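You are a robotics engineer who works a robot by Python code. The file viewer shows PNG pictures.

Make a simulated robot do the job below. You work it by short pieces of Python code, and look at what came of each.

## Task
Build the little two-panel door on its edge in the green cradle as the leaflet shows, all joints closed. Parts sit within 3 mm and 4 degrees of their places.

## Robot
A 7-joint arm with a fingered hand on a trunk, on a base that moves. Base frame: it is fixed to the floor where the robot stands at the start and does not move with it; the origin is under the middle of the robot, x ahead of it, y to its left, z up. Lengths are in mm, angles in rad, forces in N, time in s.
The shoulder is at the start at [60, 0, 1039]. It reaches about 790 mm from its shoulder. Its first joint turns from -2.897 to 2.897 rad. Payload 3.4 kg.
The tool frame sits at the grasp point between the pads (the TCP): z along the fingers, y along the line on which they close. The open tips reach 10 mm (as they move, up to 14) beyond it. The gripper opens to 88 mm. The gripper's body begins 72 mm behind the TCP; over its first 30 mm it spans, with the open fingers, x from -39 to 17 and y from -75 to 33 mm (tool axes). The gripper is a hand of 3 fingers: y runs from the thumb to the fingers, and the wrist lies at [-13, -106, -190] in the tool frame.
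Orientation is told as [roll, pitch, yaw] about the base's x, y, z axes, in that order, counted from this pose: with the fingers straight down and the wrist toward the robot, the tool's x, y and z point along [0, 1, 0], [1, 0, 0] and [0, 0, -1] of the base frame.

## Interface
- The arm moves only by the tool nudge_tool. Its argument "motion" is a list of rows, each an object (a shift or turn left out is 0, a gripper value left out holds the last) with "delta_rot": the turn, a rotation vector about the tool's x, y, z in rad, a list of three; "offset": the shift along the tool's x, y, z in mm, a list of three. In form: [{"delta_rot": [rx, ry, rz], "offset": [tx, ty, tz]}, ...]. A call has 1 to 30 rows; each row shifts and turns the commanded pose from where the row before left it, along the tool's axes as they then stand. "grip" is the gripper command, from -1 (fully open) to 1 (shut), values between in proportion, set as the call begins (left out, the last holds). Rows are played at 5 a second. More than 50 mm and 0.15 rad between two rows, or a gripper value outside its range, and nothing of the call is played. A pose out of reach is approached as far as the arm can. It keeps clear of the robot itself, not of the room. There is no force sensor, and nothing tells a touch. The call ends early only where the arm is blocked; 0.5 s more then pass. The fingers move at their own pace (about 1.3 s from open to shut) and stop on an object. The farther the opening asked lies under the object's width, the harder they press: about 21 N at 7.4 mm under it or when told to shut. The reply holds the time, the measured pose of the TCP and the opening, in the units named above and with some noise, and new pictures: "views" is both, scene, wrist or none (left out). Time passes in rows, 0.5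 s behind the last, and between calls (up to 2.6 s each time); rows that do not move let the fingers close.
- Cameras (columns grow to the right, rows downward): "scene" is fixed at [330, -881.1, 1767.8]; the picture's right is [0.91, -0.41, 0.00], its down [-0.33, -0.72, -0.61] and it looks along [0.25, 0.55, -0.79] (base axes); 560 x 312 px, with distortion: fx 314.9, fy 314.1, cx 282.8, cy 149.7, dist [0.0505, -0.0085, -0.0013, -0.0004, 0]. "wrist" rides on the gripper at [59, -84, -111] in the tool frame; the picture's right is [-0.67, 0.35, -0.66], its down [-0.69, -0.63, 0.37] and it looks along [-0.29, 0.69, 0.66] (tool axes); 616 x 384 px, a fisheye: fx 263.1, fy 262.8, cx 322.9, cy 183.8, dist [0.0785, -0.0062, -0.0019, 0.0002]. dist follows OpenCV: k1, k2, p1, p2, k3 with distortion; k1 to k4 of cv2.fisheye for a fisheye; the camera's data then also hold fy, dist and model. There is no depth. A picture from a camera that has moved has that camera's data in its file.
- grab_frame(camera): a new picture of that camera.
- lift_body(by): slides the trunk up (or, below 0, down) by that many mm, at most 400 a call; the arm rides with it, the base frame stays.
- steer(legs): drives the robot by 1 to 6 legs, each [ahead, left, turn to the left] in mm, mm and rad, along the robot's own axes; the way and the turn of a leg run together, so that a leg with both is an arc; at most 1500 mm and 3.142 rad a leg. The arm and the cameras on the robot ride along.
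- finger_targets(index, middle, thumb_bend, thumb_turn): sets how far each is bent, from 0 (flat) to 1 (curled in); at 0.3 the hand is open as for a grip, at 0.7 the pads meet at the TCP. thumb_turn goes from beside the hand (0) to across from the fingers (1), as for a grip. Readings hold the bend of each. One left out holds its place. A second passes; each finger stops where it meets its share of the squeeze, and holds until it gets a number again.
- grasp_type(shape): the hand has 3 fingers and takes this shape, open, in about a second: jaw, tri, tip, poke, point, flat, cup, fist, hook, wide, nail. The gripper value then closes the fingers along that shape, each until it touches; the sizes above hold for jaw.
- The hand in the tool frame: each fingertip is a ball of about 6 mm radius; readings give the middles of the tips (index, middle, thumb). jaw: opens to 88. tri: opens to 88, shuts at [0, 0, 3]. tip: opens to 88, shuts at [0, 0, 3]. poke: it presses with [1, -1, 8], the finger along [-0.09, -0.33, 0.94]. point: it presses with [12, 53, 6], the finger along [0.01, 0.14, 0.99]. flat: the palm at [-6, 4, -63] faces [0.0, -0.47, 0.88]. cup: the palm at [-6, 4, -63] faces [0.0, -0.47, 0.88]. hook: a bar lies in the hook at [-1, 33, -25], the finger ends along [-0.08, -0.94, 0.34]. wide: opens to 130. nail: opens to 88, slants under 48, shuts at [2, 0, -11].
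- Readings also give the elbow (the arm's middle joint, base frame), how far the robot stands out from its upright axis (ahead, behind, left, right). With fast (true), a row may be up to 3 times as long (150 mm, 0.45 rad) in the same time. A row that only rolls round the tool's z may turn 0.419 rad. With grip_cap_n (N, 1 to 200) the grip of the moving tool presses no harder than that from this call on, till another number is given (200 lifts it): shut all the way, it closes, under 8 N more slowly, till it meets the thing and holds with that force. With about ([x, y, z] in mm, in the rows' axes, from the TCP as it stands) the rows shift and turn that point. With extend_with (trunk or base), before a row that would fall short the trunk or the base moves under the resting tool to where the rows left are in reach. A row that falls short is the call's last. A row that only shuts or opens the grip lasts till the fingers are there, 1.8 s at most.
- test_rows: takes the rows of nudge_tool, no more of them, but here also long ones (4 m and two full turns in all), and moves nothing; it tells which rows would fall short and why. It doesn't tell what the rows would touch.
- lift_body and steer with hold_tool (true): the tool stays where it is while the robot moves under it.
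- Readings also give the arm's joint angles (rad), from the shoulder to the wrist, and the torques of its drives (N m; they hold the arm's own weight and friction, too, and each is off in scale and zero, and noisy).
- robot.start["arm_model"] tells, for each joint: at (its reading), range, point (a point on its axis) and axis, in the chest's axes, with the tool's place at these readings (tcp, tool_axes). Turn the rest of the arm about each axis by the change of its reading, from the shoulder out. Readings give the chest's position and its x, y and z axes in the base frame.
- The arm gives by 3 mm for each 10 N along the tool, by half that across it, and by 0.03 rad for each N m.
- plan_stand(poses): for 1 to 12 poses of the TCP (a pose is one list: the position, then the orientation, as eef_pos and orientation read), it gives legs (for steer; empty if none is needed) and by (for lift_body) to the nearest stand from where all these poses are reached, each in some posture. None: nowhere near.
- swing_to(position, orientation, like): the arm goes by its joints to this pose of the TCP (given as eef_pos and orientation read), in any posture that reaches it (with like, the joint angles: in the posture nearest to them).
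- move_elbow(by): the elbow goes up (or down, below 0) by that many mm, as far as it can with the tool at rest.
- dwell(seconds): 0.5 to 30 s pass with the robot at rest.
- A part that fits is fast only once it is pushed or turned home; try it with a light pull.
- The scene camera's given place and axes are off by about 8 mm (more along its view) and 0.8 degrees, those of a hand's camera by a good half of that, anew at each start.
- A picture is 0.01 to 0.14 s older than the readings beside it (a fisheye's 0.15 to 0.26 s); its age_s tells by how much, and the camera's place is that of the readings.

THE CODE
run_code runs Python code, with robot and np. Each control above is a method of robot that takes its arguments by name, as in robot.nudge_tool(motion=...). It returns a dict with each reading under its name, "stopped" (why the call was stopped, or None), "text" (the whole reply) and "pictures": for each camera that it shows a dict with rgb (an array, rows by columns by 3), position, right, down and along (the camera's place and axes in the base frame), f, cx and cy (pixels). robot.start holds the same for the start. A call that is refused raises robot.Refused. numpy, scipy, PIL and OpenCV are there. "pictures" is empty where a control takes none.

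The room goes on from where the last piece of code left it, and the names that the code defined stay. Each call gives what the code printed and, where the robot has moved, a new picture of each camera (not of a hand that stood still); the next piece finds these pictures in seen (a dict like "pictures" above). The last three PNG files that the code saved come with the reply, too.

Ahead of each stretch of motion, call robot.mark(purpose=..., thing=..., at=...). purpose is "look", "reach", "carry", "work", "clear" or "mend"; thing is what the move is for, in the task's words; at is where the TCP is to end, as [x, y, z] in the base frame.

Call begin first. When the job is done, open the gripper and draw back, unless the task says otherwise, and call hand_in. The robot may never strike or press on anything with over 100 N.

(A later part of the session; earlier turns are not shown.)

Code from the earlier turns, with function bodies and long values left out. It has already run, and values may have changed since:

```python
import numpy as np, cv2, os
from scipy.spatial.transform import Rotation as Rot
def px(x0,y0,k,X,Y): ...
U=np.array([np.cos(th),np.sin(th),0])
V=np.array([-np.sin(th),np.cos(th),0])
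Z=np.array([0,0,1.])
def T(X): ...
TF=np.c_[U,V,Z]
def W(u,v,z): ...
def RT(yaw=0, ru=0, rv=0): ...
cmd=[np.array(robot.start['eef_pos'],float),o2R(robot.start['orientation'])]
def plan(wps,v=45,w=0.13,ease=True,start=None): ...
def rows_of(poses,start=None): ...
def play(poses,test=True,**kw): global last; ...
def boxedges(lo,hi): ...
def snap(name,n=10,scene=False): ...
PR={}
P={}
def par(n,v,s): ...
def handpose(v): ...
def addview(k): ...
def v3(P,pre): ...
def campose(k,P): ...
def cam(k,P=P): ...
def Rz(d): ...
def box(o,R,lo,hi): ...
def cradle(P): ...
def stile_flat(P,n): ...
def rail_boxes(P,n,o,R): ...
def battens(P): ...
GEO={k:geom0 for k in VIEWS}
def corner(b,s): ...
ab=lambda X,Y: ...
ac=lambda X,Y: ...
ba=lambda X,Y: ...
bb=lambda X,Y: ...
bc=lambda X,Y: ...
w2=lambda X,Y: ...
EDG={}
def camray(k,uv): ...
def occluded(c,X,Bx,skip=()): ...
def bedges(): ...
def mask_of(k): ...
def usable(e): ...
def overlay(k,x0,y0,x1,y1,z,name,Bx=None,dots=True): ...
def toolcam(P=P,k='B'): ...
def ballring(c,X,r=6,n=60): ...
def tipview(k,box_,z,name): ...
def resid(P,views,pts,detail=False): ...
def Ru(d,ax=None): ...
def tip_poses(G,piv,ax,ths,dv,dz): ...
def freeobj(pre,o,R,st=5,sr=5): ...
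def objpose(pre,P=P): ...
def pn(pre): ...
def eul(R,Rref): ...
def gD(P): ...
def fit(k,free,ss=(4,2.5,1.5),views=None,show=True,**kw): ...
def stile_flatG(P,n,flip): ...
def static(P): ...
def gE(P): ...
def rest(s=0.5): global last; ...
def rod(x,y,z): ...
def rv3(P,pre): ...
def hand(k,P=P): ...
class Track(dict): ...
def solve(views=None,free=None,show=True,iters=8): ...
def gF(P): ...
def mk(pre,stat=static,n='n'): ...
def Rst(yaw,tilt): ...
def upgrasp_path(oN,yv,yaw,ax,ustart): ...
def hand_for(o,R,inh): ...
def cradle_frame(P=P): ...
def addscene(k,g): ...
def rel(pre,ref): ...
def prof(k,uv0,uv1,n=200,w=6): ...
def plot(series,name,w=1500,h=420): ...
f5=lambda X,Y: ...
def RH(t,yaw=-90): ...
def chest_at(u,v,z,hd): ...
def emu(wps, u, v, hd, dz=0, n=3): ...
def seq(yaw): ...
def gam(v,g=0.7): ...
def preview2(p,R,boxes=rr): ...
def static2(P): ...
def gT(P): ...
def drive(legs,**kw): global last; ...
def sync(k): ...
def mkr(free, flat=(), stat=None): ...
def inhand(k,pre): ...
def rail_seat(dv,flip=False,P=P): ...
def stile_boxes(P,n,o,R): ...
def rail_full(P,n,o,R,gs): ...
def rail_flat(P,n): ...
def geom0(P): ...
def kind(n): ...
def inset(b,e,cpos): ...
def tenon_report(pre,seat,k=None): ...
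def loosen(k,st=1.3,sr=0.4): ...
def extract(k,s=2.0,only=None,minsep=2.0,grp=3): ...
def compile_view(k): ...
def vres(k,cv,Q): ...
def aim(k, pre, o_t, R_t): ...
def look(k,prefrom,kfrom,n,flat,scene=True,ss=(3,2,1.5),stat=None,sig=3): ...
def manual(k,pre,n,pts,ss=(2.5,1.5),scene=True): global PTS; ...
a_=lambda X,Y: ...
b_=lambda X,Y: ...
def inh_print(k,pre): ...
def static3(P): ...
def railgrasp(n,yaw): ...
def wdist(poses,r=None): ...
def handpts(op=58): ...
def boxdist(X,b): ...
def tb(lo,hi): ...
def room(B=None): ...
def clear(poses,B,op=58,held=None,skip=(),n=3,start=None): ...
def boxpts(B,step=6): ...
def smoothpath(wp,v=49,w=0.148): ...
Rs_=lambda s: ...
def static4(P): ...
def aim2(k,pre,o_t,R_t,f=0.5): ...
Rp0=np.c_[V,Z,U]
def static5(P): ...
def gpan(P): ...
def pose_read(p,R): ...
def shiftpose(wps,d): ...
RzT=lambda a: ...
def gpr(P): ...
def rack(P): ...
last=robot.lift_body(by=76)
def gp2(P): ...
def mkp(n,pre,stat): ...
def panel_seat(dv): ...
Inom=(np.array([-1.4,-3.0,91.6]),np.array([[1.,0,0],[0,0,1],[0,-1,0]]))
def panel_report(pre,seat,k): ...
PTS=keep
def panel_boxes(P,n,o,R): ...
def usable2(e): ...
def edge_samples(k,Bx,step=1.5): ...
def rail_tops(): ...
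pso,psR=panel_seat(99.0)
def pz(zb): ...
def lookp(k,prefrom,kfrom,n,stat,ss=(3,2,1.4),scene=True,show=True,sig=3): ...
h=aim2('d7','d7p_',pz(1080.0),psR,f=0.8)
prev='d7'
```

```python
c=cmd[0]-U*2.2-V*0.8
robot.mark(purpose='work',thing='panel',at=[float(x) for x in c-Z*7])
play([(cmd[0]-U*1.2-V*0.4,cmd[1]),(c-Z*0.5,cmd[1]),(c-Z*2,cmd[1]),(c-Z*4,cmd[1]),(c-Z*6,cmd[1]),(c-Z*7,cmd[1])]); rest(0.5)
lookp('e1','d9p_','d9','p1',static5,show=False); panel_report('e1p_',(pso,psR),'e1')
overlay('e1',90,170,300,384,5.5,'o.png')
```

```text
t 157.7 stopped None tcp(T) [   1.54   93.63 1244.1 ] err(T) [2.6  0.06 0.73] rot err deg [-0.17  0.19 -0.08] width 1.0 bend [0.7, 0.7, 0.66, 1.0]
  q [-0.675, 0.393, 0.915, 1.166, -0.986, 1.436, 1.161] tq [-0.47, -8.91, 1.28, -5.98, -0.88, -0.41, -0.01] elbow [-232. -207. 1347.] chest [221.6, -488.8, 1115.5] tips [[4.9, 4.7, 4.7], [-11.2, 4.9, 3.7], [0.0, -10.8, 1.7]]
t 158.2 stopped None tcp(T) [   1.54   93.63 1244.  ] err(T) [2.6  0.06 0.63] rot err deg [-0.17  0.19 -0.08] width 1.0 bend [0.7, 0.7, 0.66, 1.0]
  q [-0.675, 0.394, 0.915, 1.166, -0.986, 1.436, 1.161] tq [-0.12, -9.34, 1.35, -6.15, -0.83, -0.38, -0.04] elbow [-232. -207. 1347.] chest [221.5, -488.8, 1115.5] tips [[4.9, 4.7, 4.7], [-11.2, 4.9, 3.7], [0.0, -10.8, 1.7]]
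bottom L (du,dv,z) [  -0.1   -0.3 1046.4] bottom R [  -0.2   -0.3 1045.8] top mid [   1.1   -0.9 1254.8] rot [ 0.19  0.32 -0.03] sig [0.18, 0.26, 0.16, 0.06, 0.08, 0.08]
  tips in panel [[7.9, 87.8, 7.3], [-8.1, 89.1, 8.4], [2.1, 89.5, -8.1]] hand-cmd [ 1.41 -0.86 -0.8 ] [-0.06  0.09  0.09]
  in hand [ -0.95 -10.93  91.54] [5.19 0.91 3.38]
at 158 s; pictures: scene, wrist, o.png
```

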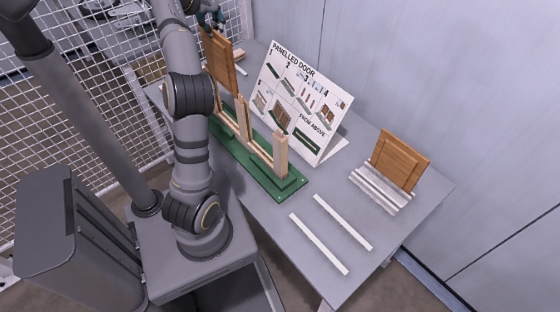

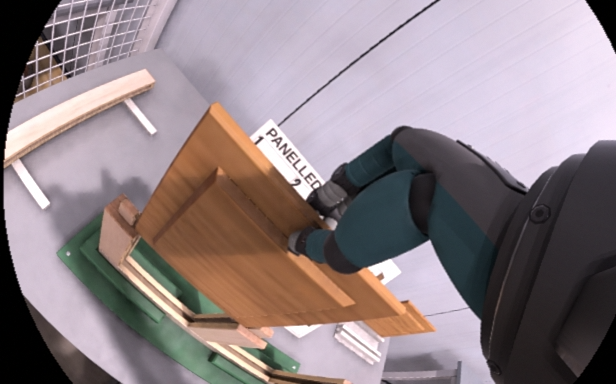

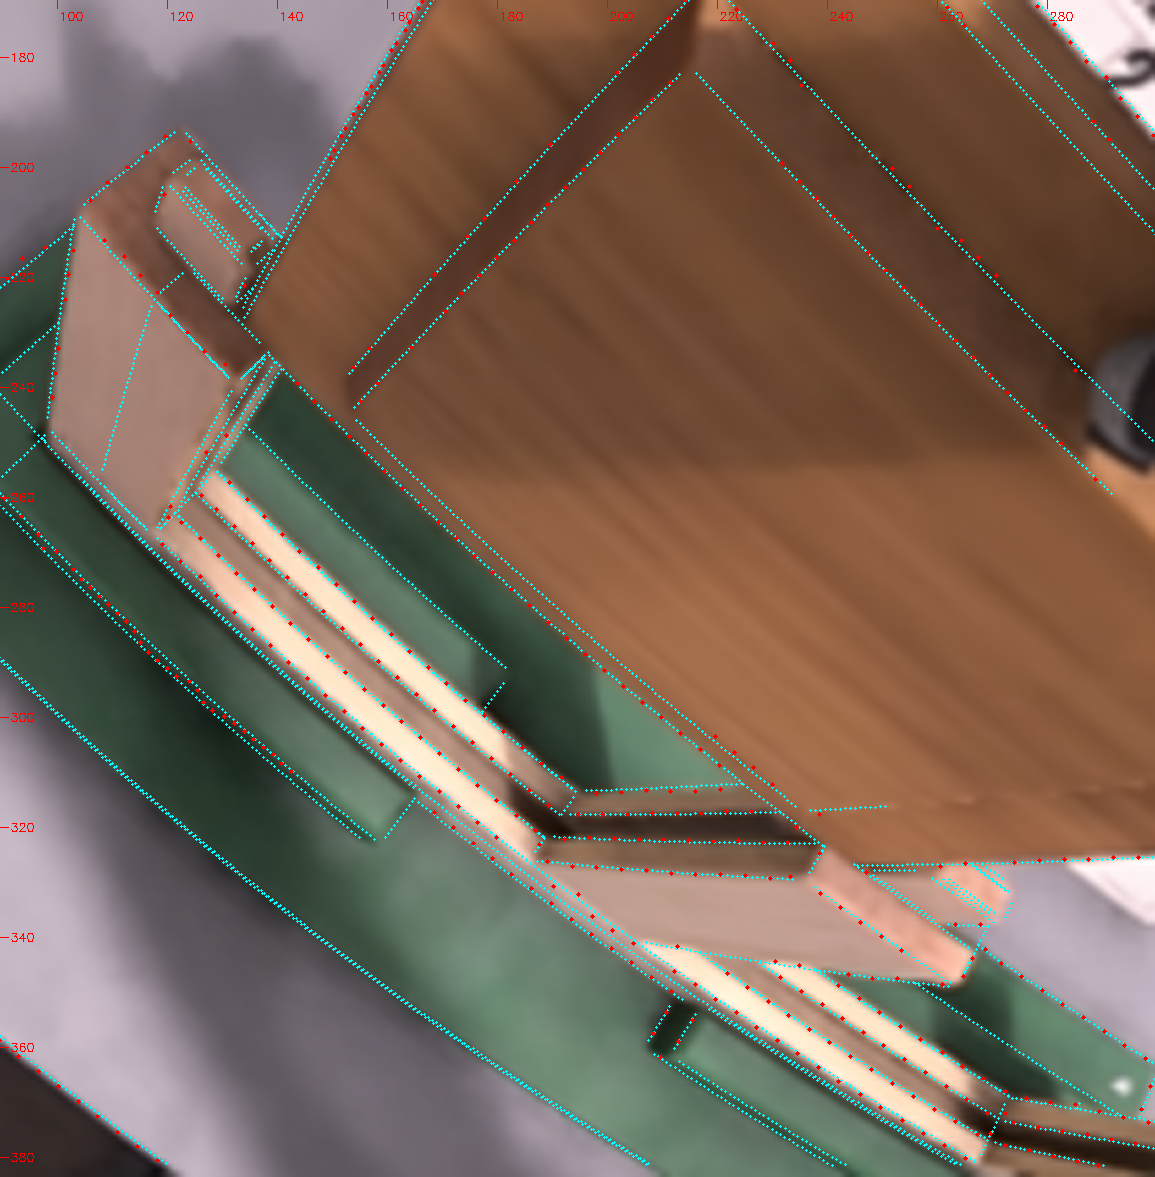

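```python
c=cmd[0]-U*0.6+V*0.4-Z*60
robot.mark(purpose='work',thing='panel',at=[float(x) for x in c])
play(plan([(c,cmd[1])],v=9)); rest(0.5)
lookp('e2','e1p_','e1','p1',static5,show=False); panel_report('e2p_',(pso,psR),'e2')
overlay('e2',90,80,420,384,3.6,'o.png')
```

```text
t 160.5 stopped None tcp(T) [  -0.77   92.85 1184.5 ] err(T) [ 0.89 -1.12  1.13] rot err deg [-0.17  0.19 -0.08] width 1.1 bend [0.7, 0.7, 0.66, 1.0]
  q [-0.623, 0.354, 0.892, 1.405, -0.976, 1.272, 1.295] tq [-0.1, -9.11, 1.5, -6.63, -0.82, -0.26, -0.06] elbow [-238. -214. 1353.] chest [221.5, -488.9, 1115.5] tips [[4.7, 4.8, 3.4], [-11.1, 5.2, 2.7], [0.0, -10.8, 1.7]]
t 161.0 stopped None tcp(T) [  -0.84   92.97 1184.7 ] err(T) [ 0.82 -1.    1.33] rot err deg [-0.17  0.19 -0.08] width 1.1 bend [0.7, 0.7, 0.66, 1.0]
  q [-0.623, 0.354, 0.892, 1.405, -0.976, 1.272, 1.295] tq [-0.16, -8.87, 1.33, -6.5, -0.81, -0.24, -0.05] elbow [-238. -214. 1353.] chest [221.5, -488.9, 1115.5] tips [[4.7, 4.8, 3.4], [-11.1, 5.2, 2.7], [0.0, -10.8, 1.7]]
bottom L (du,dv,z) [ -3.3   0.6 985.6] bottom R [ -3.6   0.6 985.1] top mid [   0.   -0. 1194.] rot [ 0.18  0.96 -0.1 ] sig [0.13, 0.25, 0.14, 0.06, 0.08, 0.07]
  tips in panel [[7.5, 90.0, 6.8], [-8.2, 91.1, 8.1], [1.9, 90.2, -8.6]] hand-cmd [ 0.33 -0.55 -0.77] [-0.07  0.04  0.12]
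  in hand [ -0.69 -11.58  92.32] [5.87 0.93 3.46]
at 161 s; pictures: scene, wrist, o.png
```

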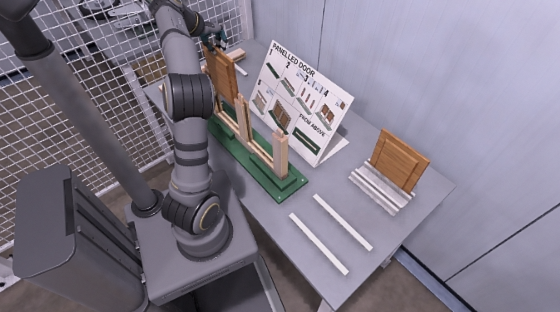

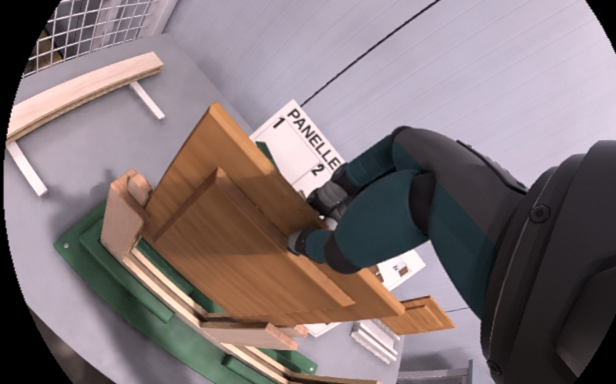

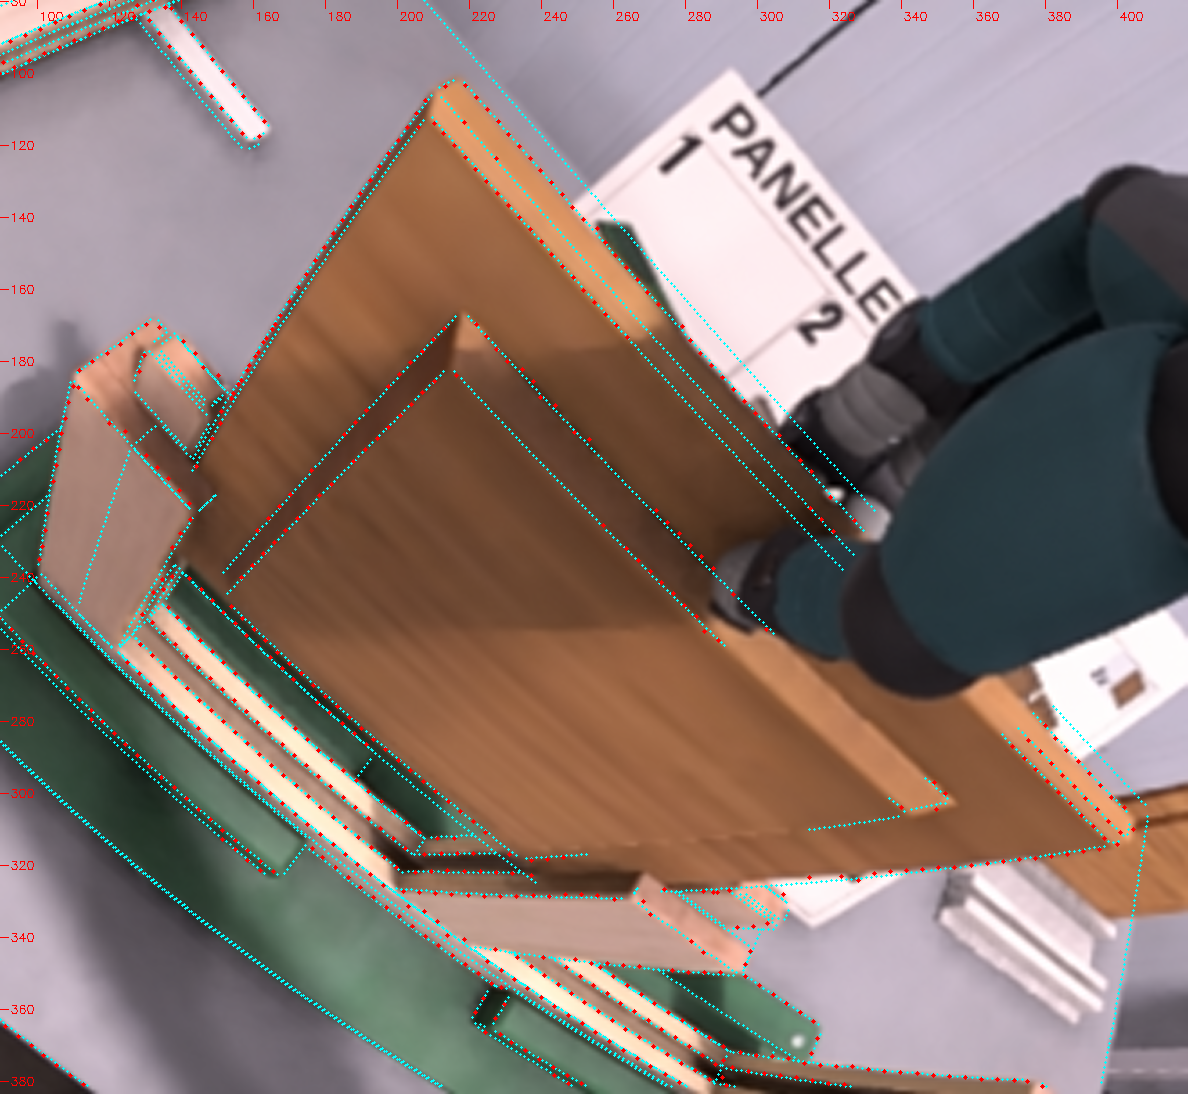

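```python
Rv=lambda a:Rot.from_rotvec(V*np.radians(a)).as_matrix()
Rn=Rv(-0.7)@cmd[1]; c=cmd[0]+U*0.3-Z*121
robot.mark(purpose='work',thing='panel',at=[float(x) for x in c])
play(plan([(cmd[0]+U*0.3-Z*30,Rn),(c,Rn)],v=14)); rest(0.5)
lookp('e3','e2p_','e2','p1',static5,show=False); panel_report('e3p_',(pso,psR),'e3')
overlay('e3',90,80,420,384,3.6,'o.png')
```

```text
t 163.6 stopped None tcp(T) [   0.09   92.6  1062.3 ] err(T) [ 1.45 -1.38 -0.07] rot err deg [-0.13  0.15 -0.03] width 1.1 bend [0.7, 0.7, 0.66, 1.0]
  q [-0.644, 0.442, 0.824, 1.705, -1.18, 1.052, 1.621] tq [-0.45, -9.18, 1.49, -5.98, -0.9, -0.06, -0.01] elbow [-216. -205. 1340.] chest [221.6, -488.8, 1115.5] tips [[4.5, 5.5, 2.9], [-11.1, 5.2, 2.7], [0.0, -10.8, 1.7]]
t 164.1 stopped None tcp(T) [  -0.     92.62 1062.4 ] err(T) [ 1.35 -1.35  0.03] rot err deg [-0.13  0.15 -0.03] width 1.1 bend [0.7, 0.7, 0.66, 1.0]
  q [-0.642, 0.44, 0.824, 1.705, -1.18, 1.052, 1.621] tq [-0.06, -9.72, 1.7, -6.3, -0.83, 0.03, -0.03] elbow [-216. -205. 1340.] chest [221.5, -488.8, 1115.5] tips [[4.5, 5.5, 2.9], [-11.1, 5.2, 2.7], [0.0, -10.8, 1.7]]
bottom L (du,dv,z) [ -2.5  -0.  864.4] bottom R [ -2.3  -0.  863.8] top mid [   0.8   -0.9 1072.7] rot [0.23 0.89 0.07] sig [0.1, 0.19, 0.11, 0.05, 0.11, 0.09]
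  tips in panel [[7.4, 90.3, 7.9], [-8.2, 90.8, 8.4], [2.0, 89.8, -8.2]] hand-cmd [ 1.23 -1.34 -1.3 ] [ 0.   -0.08  0.13]
  in hand [ -0.69 -13.1   91.82] [6.62 0.94 3.3 ]
at 164 s; pictures: scene, wrist, o.png
```

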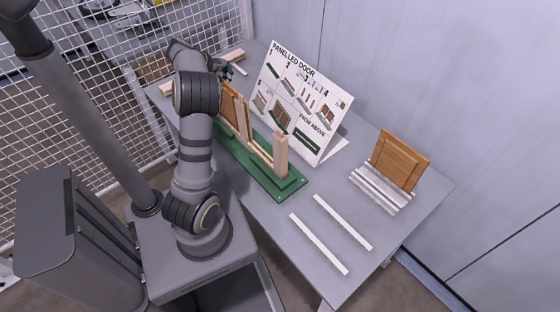

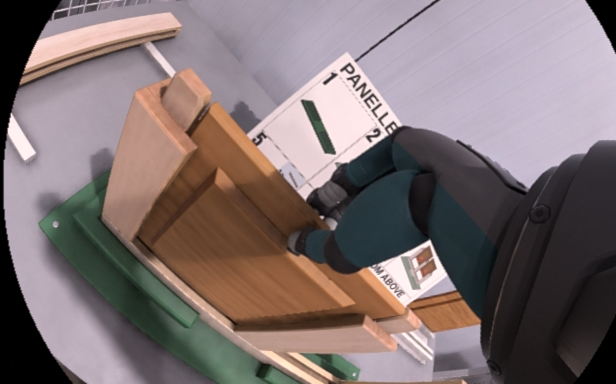

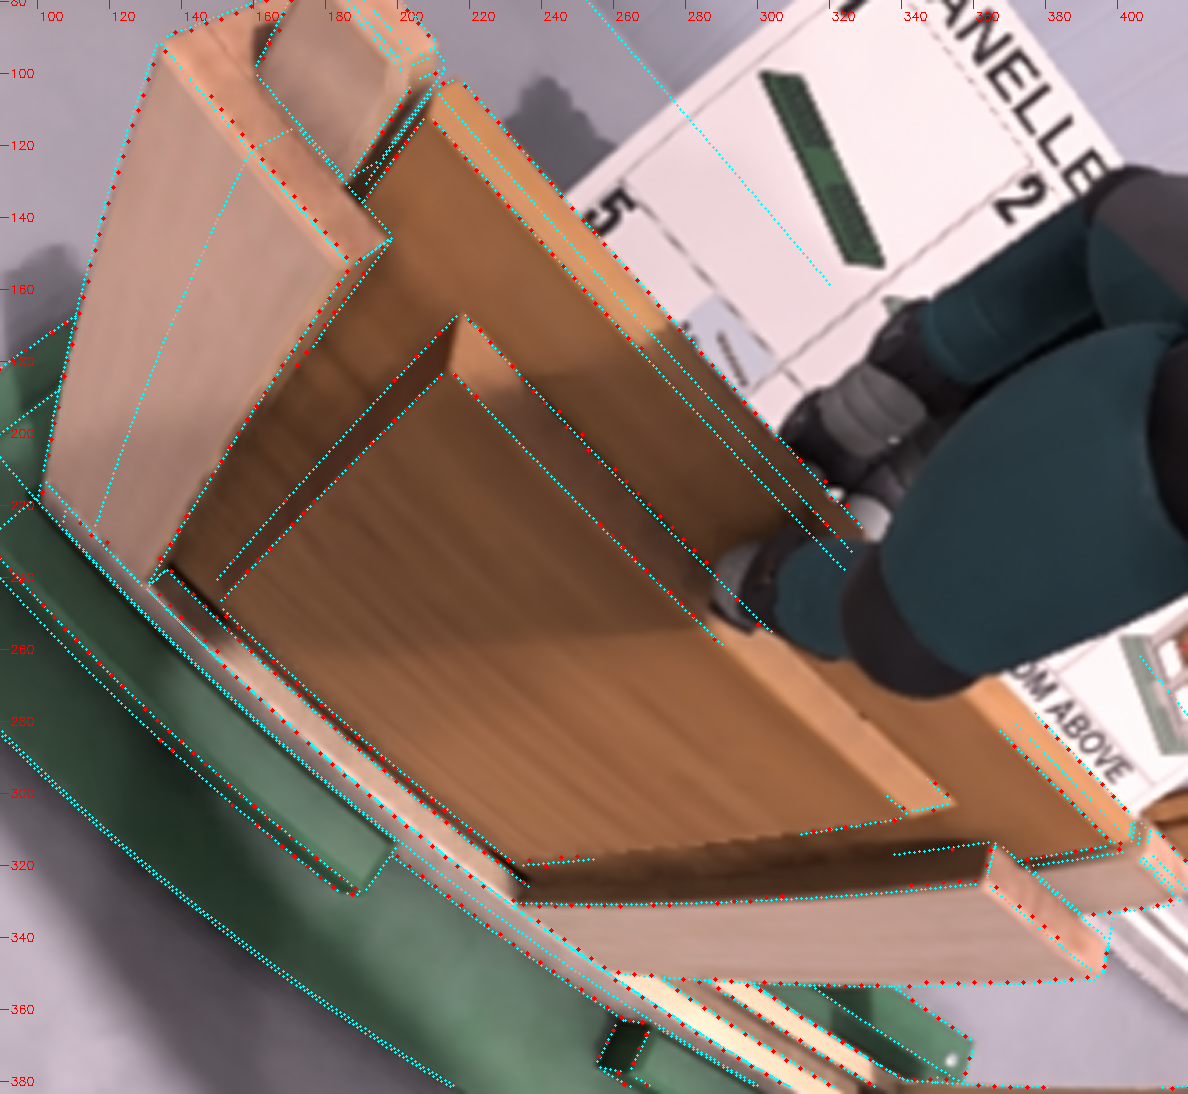

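```python
c=cmd[0]-U*0.5+V*0.5-Z*17
robot.mark(purpose='work',thing='panel',at=[float(x) for x in c])
play(plan([(c,cmd[1])],v=3.5)); rest(0.5)
lookp('e4','e3p_','e3','p1',static5,show=False); panel_report('e4p_',(pso,psR),'e4')
overlay('e4',90,60,440,384,3.4,'o.png')
```

```text
t 165.8 stopped None tcp(T) [  -1.33   94.16 1048.7 ] err(T) [ 0.53 -0.31  3.33] rot err deg [-0.01  0.04 -0.01] width 1.8 bend [0.7, 0.7, 0.66, 1.0]
  q [-0.661, 0.459, 0.805, 1.731, -1.215, 1.035, 1.672] tq [-0.81, -7.69, 1.66, -4.99, -0.42, 0.03, -0.02] elbow [-213. -202. 1344.] chest [221.5, -489.2, 1115.6] tips [[4.5, 5.5, 2.9], [-9.9, 4.8, 2.6], [0.0, -10.8, 1.7]]
t 166.3 stopped None tcp(T) [  -1.49   94.31 1048.6 ] err(T) [ 0.37 -0.16  3.23] rot err deg [-0.13  0.15 -0.03] width 1.8 bend [0.7, 0.7, 0.65, 1.0]
  q [-0.663, 0.461, 0.805, 1.731, -1.215, 1.037, 1.67] tq [-0.42, -8.01, 1.74, -4.73, -0.3, -0.18, -0.04] elbow [-212. -203. 1338.] chest [221.4, -489.3, 1115.5] tips [[4.5, 5.5, 2.9], [-9.9, 4.8, 2.6], [0.0, -10.8, 1.7]]
bottom L (du,dv,z) [ -1.2  -0.2 849.9] bottom R [ -0.9  -0.2 849.7] top mid [  -0.7   -0.5 1058.5] rot [0.08 0.09 0.09] sig [0.12, 0.2, 0.14, 0.07, 0.12, 0.1]
  tips in panel [[7.4, 89.5, 8.2], [-7.0, 89.9, 8.3], [2.0, 89.2, -7.8]] hand-cmd [ 0.73 -1.5   0.71] [0.09 0.22 0.09]
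  in hand [ -1.17 -11.68  91.25] [5.53 0.67 3.23]
at 166 s; pictures: scene, wrist, o.png
```

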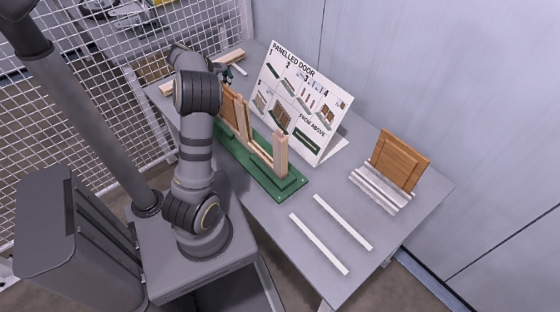

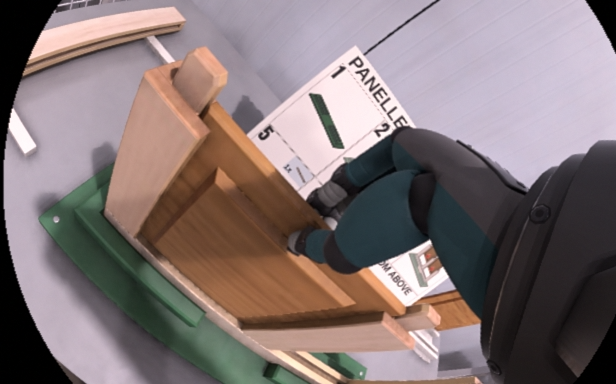

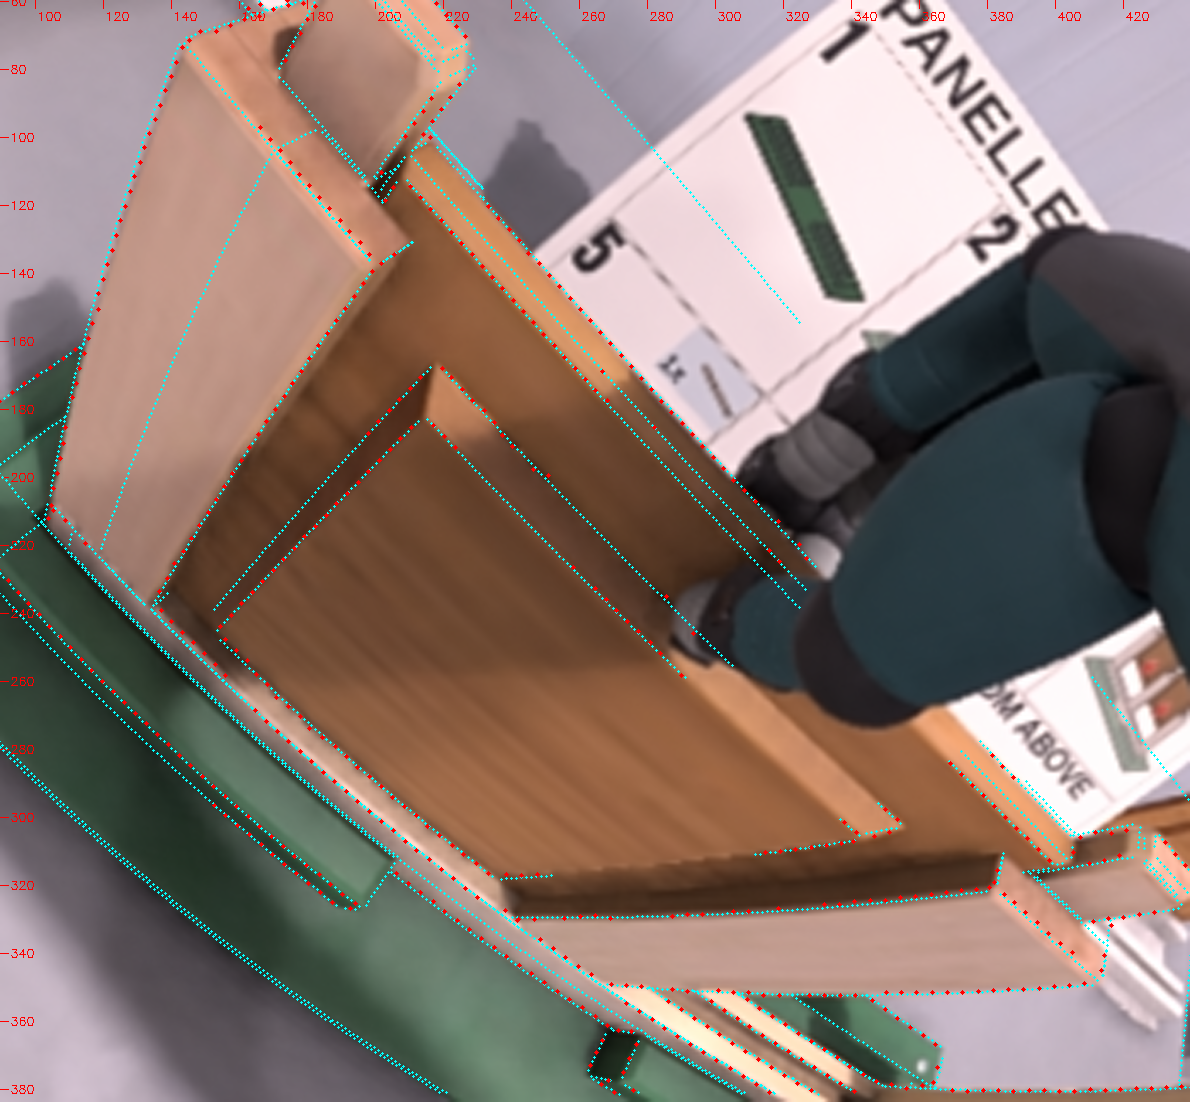

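```python
freeobj('Q1_',pz(849.8),psR,(1,0.5,0.7),(0.4,0.4,0.3))
def static6(P): return {**static5(P),**panel_boxes(P,'p1',*objpose('Q1_',P))}
Inat=(np.array([-1.2,-11.5,91.5]),Rot.from_rotvec(np.radians([5.4,0.6,3.2])).as_matrix()@Inom[1])
o2,R2=objpose('P2_'); print(T(o2),eul(R2,Rp0))
G2p=hand_for(o2,Rp0,Inat); pre=(G2p[0]+Z*45,G2p[1]); print(T(G2p[0]),eul(G2p[1],RT(0)))
Bn=room(static6(P)); Bn.update(gp2(P))
wp=[(cmd[0]+Z*48,cmd[1]),(W(55,-10,1135),cmd[1]),(W(200,-300,1130),pre[1]),(W(272,-435,1085),pre[1]),pre]
pa=smoothpath(wp,v=48); print(wdist(pa)); clear(pa,Bn,op=33)
r=robot.test_rows(motion=rows_of(pa+[G2p,(G2p[0]+Z*50,G2p[1])])); print(r['text'])
if 'every row' in r['text']:
    robot.mark(purpose='clear',thing='panel',at=[float(x) for x in wp[0][0]])
    play([(cmd[0].copy(),cmd[1].copy())],grip=0.25)
    if last['width']>25:
        robot.mark(purpose='reach',thing='second panel',at=[float(x) for x in pre[0]])
        play(pa); rest()
        snap('e5',scene=True); addview('e5'); loosen('e5',2,0.4); GEO['e5']=lambda P:{**gp2(P)}
        fit('e5',pn('e5_'),views=['e5'],ss=(4,2.5,1.5),minsep=1.5)
        overlay('e5',90,60,440,384,3.4,'o.png')
        p,R=hand('e5'); print((p-pre[0])@TF,eul(R,pre[1]))
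```

```text
[[ 281.89 -458.17  911.01]] [-0.11  0.5  -0.14]
[[ 284.62 -455.61 1003.16]] [-0.6 -5.4  3.2]
17 max step 46.1 0.001
[429. 440. 431. 420. 409. 402. 399. 401. 408. 421. 438. 459. 481. 504. 526. 538. 541.]
9 h:p1a | 15 h:p1a | 39 h:p1 | 52 h:r3eA | 53 h:r3eA | 69 h:r3eA | 99 h:r3tA | 118 h:r2tA | 120 h:r2tA | 105 h:leaflet | 90 h:leaflet | 88 h:leaflet | 95 h:leaflet | 87 h:p2 | 68 h:p2 | 43 h:p2 | 27 h:p2
every row is in reach
fingertips at the last pose, as now bent (base frame): [[925.0, -484.0, 1050.0], [930.0, -497.0, 1050.0], [911.0, -493.0, 1050.0]]
t 167.8 stopped None tcp(T) [  -1.77   93.35 1047.9 ] err(T) [ 0.09 -1.12  2.53] rot err deg [-0.02  0.15 -0.01] width 32.6 bend [0.55, 0.55, 0.56, 1.0]
  q [-0.661, 0.459, 0.805, 1.733, -1.215, 1.035, 1.674] tq [-0.15, -8.05, 1.41, -4.78, -0.4, 0.05, -0.06] elbow [-212. -203. 1337.] chest [221.4, -489.1, 1115.5] tips [[4.8, 22.9, 3.7], [-8.7, 21.9, 3.2], [0.1, -23.9, 1.7]]
t 172.4 stopped None tcp(T) [ 284.   -457.19 1049.5 ] err(T) [-0.62 -1.57  1.34] rot err deg [-0.06  0.11 -0.  ] width 32.5 bend [0.55, 0.55, 0.56, 1.0]
  q [0.38, 0.913, 0.585, 0.935, -0.216, 0.689, -0.38] tq [0.09, -12.83, 1.77, -4.73, 0.19, -0.5, -0.02] elbow [-139. -398. 1253.] chest [222.1, -489.2, 1113.9] tips [[4.8, 22.9, 3.7], [-8.7, 21.9, 3.2], [0.1, -23.9, 1.7]]
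t 172.9 stopped None tcp(T) [ 284.3  -456.86 1049.1 ] err(T) [-0.32 -1.24  0.94] rot err deg [-0.06  0.11 -0.  ] width 32.5 bend [0.55, 0.55, 0.56, 1.0]
  q [0.38, 0.915, 0.585, 0.935, -0.216, 0.689, -0.38] tq [-0.24, -12.12, 1.8, -5.1, 0.19, -0.43, -0.07] elbow [-139. -398. 1253.] chest [222.1, -489.2, 1113.9] tips [[4.8, 22.9, 3.7], [-8.7, 21.9, 3.2], [0.1, -23.9, 1.7]]
cost 51.3 n 284: e5_tx 2.52±0.14; e5_ty 1.98±0.14; e5_tz -1.68±0.22; e5_rx 0.03±0.06; e5_ry 0.26±0.05; e5_rz 0.09±0.07
[ 1.57  0.78 -1.19] [0.03 0.29 0.09]
at 173 s; pictures: scene, wrist, o.png
```

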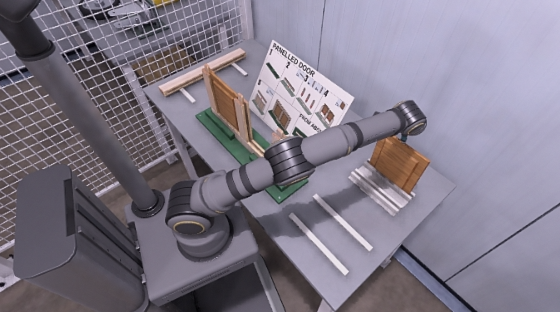

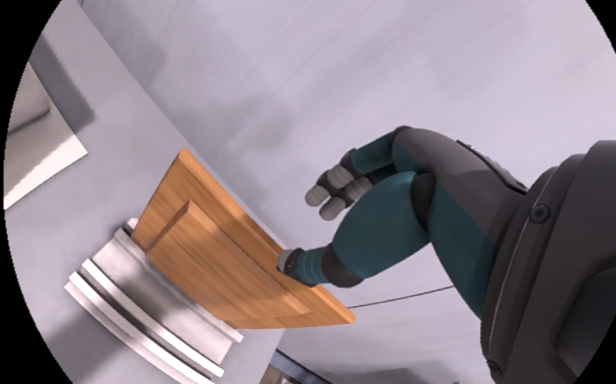

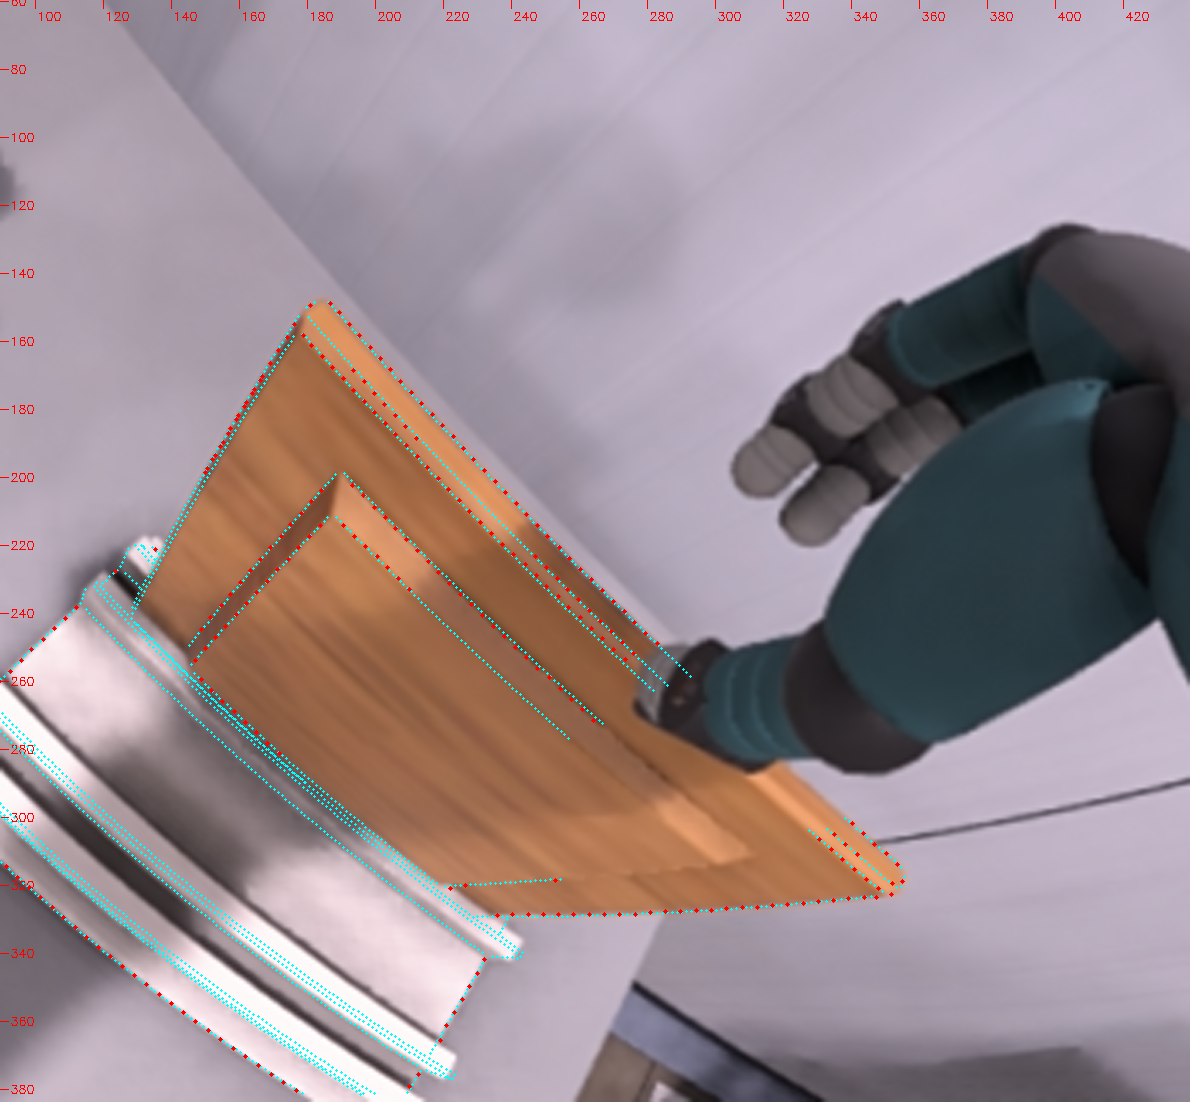

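```python
p,R=hand('e5'); cmd[0]=cmd[0]+0.6*(p-cmd[0]); cmd[1]=R.copy()
robot.mark(purpose='reach',thing='second panel',at=[float(x) for x in G2p[0]])
play(plan([G2p],v=16))
play([(cmd[0].copy(),cmd[1].copy())],grip=1); rest()
snap('e6',scene=True); addview('e6'); loosen('e6',1.5,0.4)
for a in 'xyz':
    for b in 'tr': P['e6_'+b+a]=P['e5_'+b+a]
freeobj('e6p_',*objpose('P2_'),(1.0,0.5,2),(1.5,1.0,0.3))
GEO['e6']=mkp('p2','e6p_',rack)
fit('e6',pn('e6_')+pn('e6p_'),views=['e6'],ss=(4,3,2,1.5),minsep=1.5)
overlay('e6',90,60,440,384,3.4,'o.png')
pso2,psR2=panel_seat(-98.2)
panel_report('e6p_',objpose('P2_'),'e6')
```

```text
t 174.3 stopped None tcp(T) [ 281.5  -457.18 1002.1 ] err(T) [-3.12 -1.57 -1.06] rot err deg [-0.06  0.11 -0.  ] width 32.5 bend [0.55, 0.55, 0.56, 1.0]
  q [0.398, 0.955, 0.574, 1.019, -0.216, 0.574, -0.401] tq [0.23, -12.48, 2.1, -4.73, 0.22, -0.5, -0.11] elbow [-141. -406. 1242.] chest [222.1, -489.2, 1113.9] tips [[4.8, 22.9, 3.7], [-8.7, 21.9, 3.2], [0.1, -23.9, 1.7]]
t 176.1 stopped None tcp(T) [ 281.61 -456.8  1002.  ] err(T) [-3.01 -1.19 -1.16] rot err deg [-0.06  0.11 -0.  ] width 3.1 bend [0.69, 0.7, 0.66, 1.0]
  q [0.398, 0.955, 0.574, 1.019, -0.216, 0.574, -0.401] tq [0.37, -12.6, 1.87, -5.19, 0.09, -0.58, -0.1] elbow [-141. -406. 1242.] chest [222.2, -489.1, 1113.9] tips [[2.0, 5.8, 4.0], [-8.2, 6.6, 3.2], [-0.4, -9.8, 1.9]]
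t 176.6 stopped None tcp(T) [ 281.54 -457.4  1002.2 ] err(T) [-3.08 -1.79 -0.96] rot err deg [-0.06  0.11 -0.  ] width 0.8 bend [0.68, 0.7, 0.67, 1.0]
  q [0.398, 0.955, 0.574, 1.019, -0.216, 0.574, -0.4] tq [-0.43, -12.54, 2.09, -4.86, 0.21, -0.38, -0.07] elbow [-141. -406. 1242.] chest [222.2, -489.3, 1114.0] tips [[3.7, 5.3, 4.2], [-9.4, 5.0, 2.4], [0.1, -9.9, 2.1]]
cost 63.9 n 369: e6_tx 1.10±0.90; e6_ty 1.63±0.71; e6_tz -0.55±0.35; e6_rx 0.09±0.18; e6_ry -0.15±0.26; e6_rz 0.16±0.14; e6p_tx 0.26±0.44; e6p_ty 0.17±0.34; e6p_tz -1.23±0.52; e6p_rx -0.44±0.28; e6p_ry 0.22±0.16; e6p_rz 0.18±0.18
bottom L (du,dv,z) [ -0.8   0.6 807. ] bottom R [ -0.1   0.6 806.7] top mid [  -2.    -0.1 1015.5] rot [ 0.19 -0.44  0.22] sig [0.44, 0.34, 0.52, 0.28, 0.16, 0.18]
  tips in panel [[5.8, 87.0, 7.7], [-7.3, 88.9, 8.0], [1.4, 87.7, -7.4]] hand-cmd [-1.6  -0.56 -1.27] [ 0.02 -0.12  0.14]
  in hand [ -0.43 -11.13  90.06] [5.57 0.65 3.25]
at 177 s; pictures: scene, wrist, o.png
```

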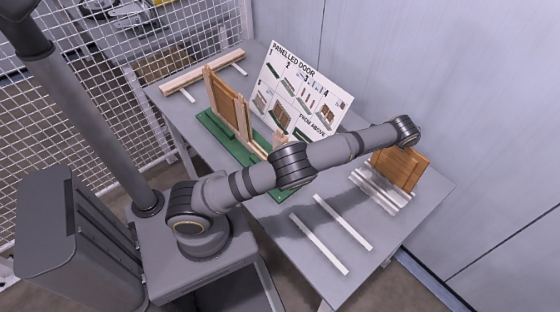

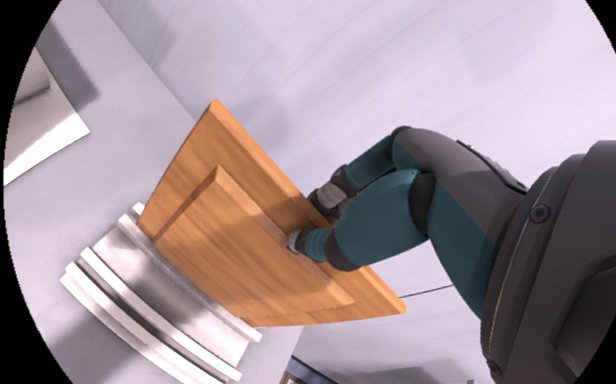

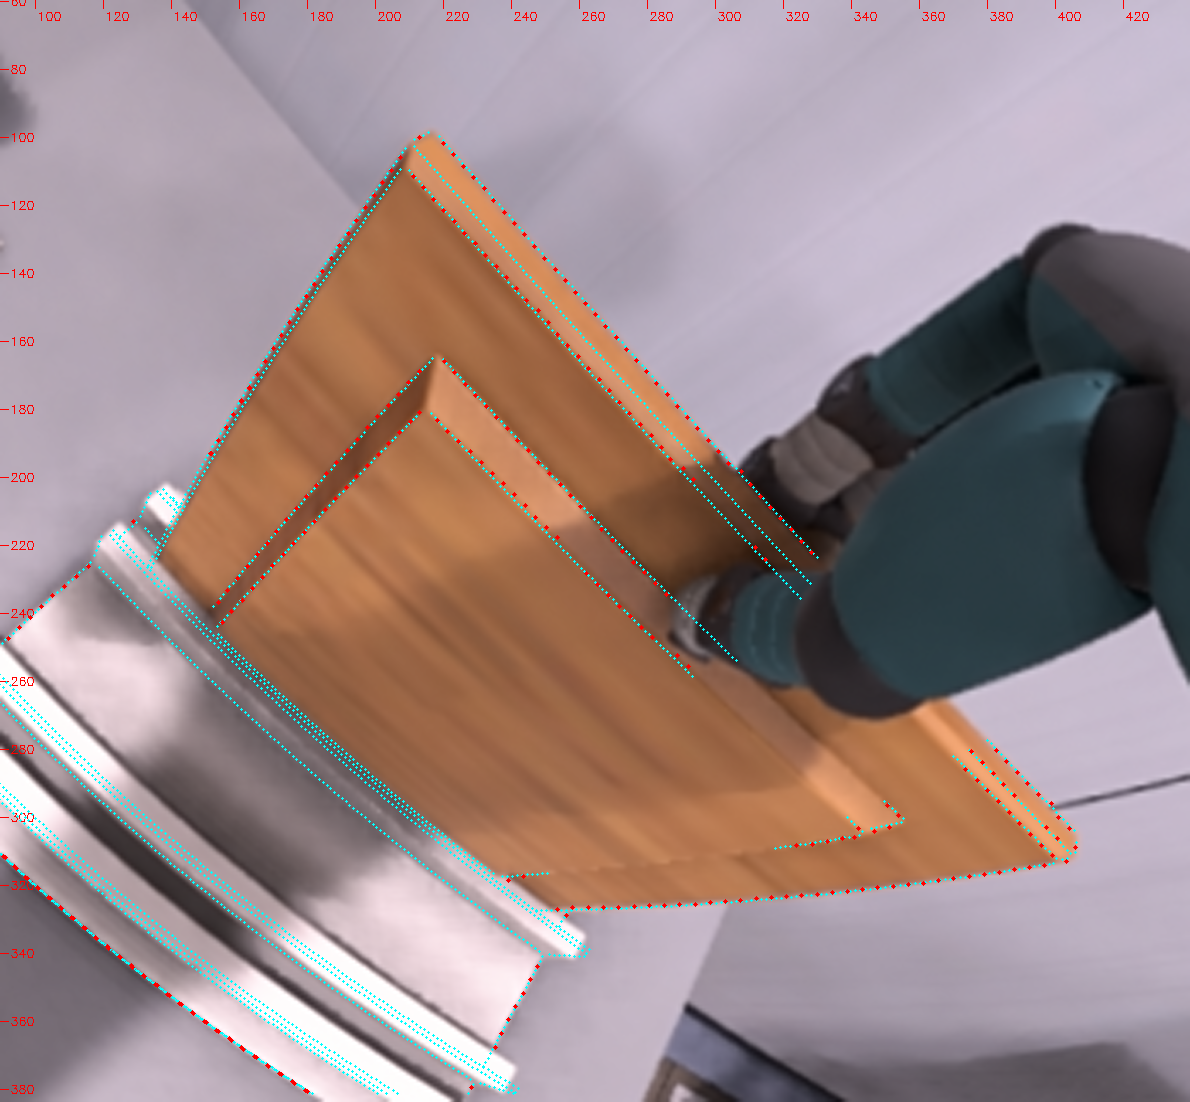

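```python
pso,psR=pso2,psR2
IP=inhand('e6','e6p_'); heldP=boxpts({'a':(IP[0],IP[1],np.array([86,104.5,9.]))},8)
hov=hand_for(pz(1086),psR,IP); print(T(hov[0]),eul(hov[1],RT(0)))
Bn=room(static6(P)); Bn.update(rack(P))
wpC=[(cmd[0]+Z*52,cmd[1]),(W(215,-420,1180),cmd[1]),(W(95,-290,1290),hov[1]),(W(15,-150,1298),hov[1]),hov]
pathC=smoothpath(wpC,v=32); print(wdist(pathC)); clear(pathC,Bn,op=5,held=heldP)
r=robot.test_rows(motion=rows_of(pathC)); print(r['text'])
if 'every row' in r['text'] and len(pathC)<=30:
    robot.mark(purpose='carry',thing='second panel',at=[float(x) for x in hov[0]])
    play(pathC); rest(1.0)
    lookp('e7','e6p_','e6','p2',static6,ss=(6,4,3,2,1.4),show=False); panel_report('e7p_',(pso,psR),'e7')
    overlay('e7',60,60,440,384,3.1,'o.png')
```

```text
[[  -1.11 -104.57 1281.04]] [-0.66 -5.58  3.17]
22 max step 30.8 0.001
[535. 539. 544. 541. 534. 525. 516. 509. 502. 496. 490. 484. 478. 469. 459. 450. 444. 440. 439. 438. 433. 431.]
1 o:kw1b | 1 o:kw1b | 20 o:kw1b | 50 o:kw1b | 78 o:kw1a | 100 o:leaflet | 90 o:leaflet | 82 o:leaflet | 80 o:leaflet | 83 o:leaflet | 92 o:leaflet | 109 o:leaflet | 104 o:r2 | 91 o:r2 | 76 o:r2tA | 61 o:r2tA | 48 o:r2eA | 37 o:r2eA | 30 o:r2eA | 25 o:r2eA | 16 o:r2eA | 11 o:r2eA
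every row is in reach
fingertips at the last pose, as now bent (base frame): [[553.0, -226.0, 1277.0], [557.0, -239.0, 1279.0], [540.0, -235.0, 1277.0]]
t 181.9 stopped None tcp(T) [  -1.61 -104.55 1283.5 ] err(T) [-0.5   0.02  2.46] rot err deg [-0.27 -0.01 -0.17] width 0.5 bend [0.69, 0.7, 0.67, 1.0]
  q [0.419, -0.578, 0.808, 1.684, 0.339, 1.117, 0.099] tq [0.42, 1.44, -3.51, -6.35, -0.11, -1.0, -0.08] elbow [-410. -179. 1348.] chest [220.9, -487.8, 1114.2] tips [[3.7, 5.3, 4.2], [-10.6, 5.8, 2.5], [-2.1, -10.2, 2.1]]
t 182.9 stopped None tcp(T) [  -1.25 -105.8  1283.5 ] err(T) [-0.14 -1.23  2.46] rot err deg [-0.15 -0.   -0.16] width 0.5 bend [0.69, 0.7, 0.67, 1.0]
  q [0.419, -0.576, 0.808, 1.682, 0.339, 1.115, 0.098] tq [-0.14, 0.98, -3.47, -6.14, 0.02, -0.92, -0.04] elbow [-411. -182. 1347.] chest [221.0, -487.8, 1114.2] tips [[3.7, 5.3, 4.2], [-10.6, 5.8, 2.5], [-2.1, -10.2, 2.1]]
bottom L (du,dv,z) [  -8.4   -0.7 1094.5] bottom R [  -0.1   -0.5 1093.3] top mid [  -5.3   -2.1 1302.5] rot [ 0.4  -0.28  2.76] sig [0.19, 0.31, 0.18, 0.07, 0.09, 0.07]
  tips in panel [[6.7, 80.3, 12.0], [-7.5, 82.3, 12.4], [0.8, 81.0, -3.6]] hand-cmd [-1.34 -0.41  1.26] [-0.07 -0.2   0.06]
  in hand [ -1.13 -14.31  83.1 ] [5.46 1.27 0.57]
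at 183 s; pictures: scene, wrist, o.png
```

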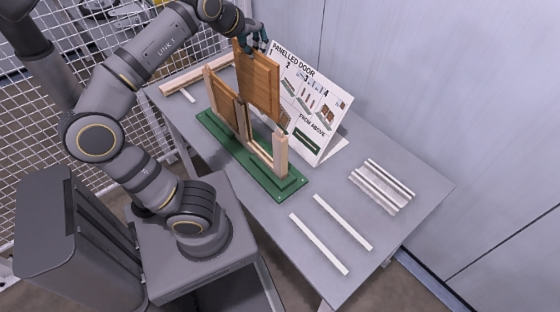

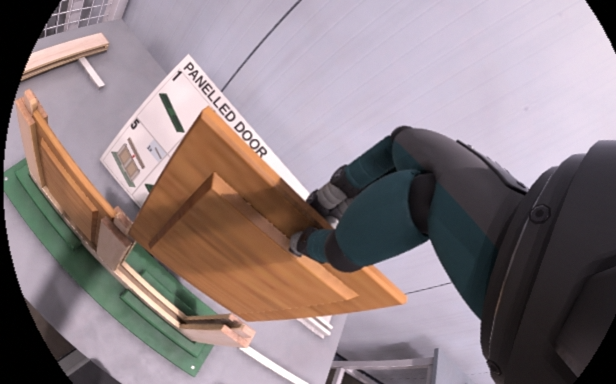

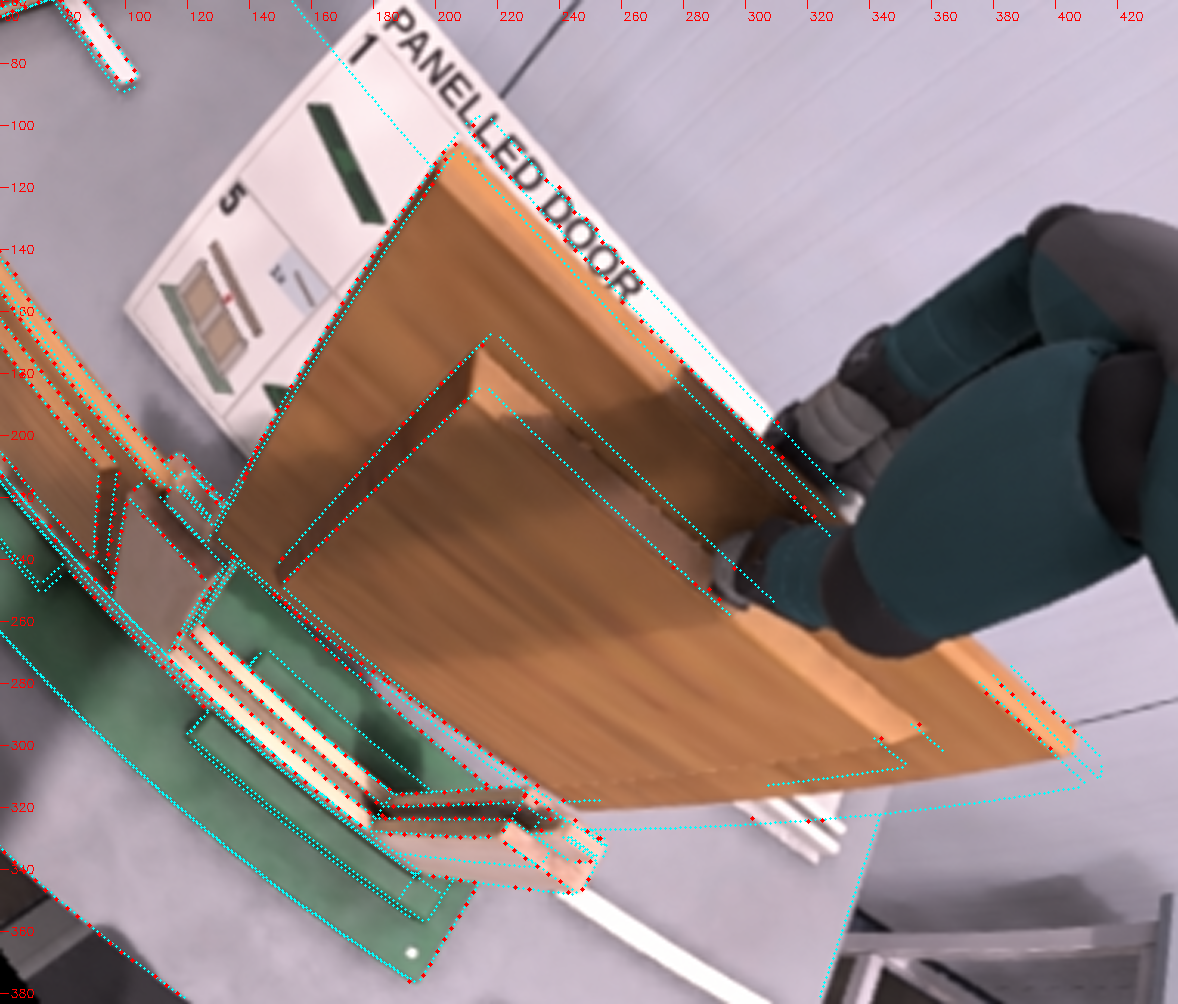

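```python
def manualp(k,n,pts,prefrom=None):
    global PTS
    pre=k+'p_'
    for m in pn(pre): P[m]=0; PR[m]=(0,10)
    EDG[k]=[e for e in EDG[k] if not e[0].startswith(n)]
    keep=PTS; PTS=keep+[(k,n+sfx,s,uv,1.0) for sfx,s,uv in pts]; solve([k],pn(k+'_')+pn(pre),show=False); PTS=keep
    return fit(k,pn(k+'_')+pn(pre),views=[k,'S'+k],ss=(2.5,2,1.4),minsep=1.5,show=False)
f=lambda X,Y:px(60,60,3.1,X,Y)
manualp('e7','p2',[('a',(1,1,-1),f(437,172)),('b',(1,1,-1),f(480,347)),('b',(-1,1,-1),f(922,735)),('a',(-1,1,-1),f(1058,757)),('a',(-1,-1,-1),f(558,808)),('a',(1,-1,-1),f(220,535))])
panel_report('e7p_',(pso,psR),'e7')
overlay('e7',60,60,440,384,3.1,'o.png'); overlay('Se7',200,20,320,190,6,'b.png')
```

```text
bottom L (du,dv,z) [  -8.5   -0.4 1087.3] bottom R [   7.9    0.4 1086.3] top mid [  -1.1   -1.3 1295.5] rot [ 0.35 -0.23  5.49] sig [0.16, 0.24, 0.14, 0.06, 0.07, 0.07]
  tips in panel [[6.0, 87.6, 8.0], [-8.3, 89.7, 7.8], [0.8, 88.4, -7.8]] hand-cmd [-1.4  -0.31  1.5 ] [-0.1  -0.21  0.06]
  in hand [ -0.65 -10.9   90.8 ] [ 5.49  1.37 -2.15]
at 183 s; pictures: o.png, b.png
```

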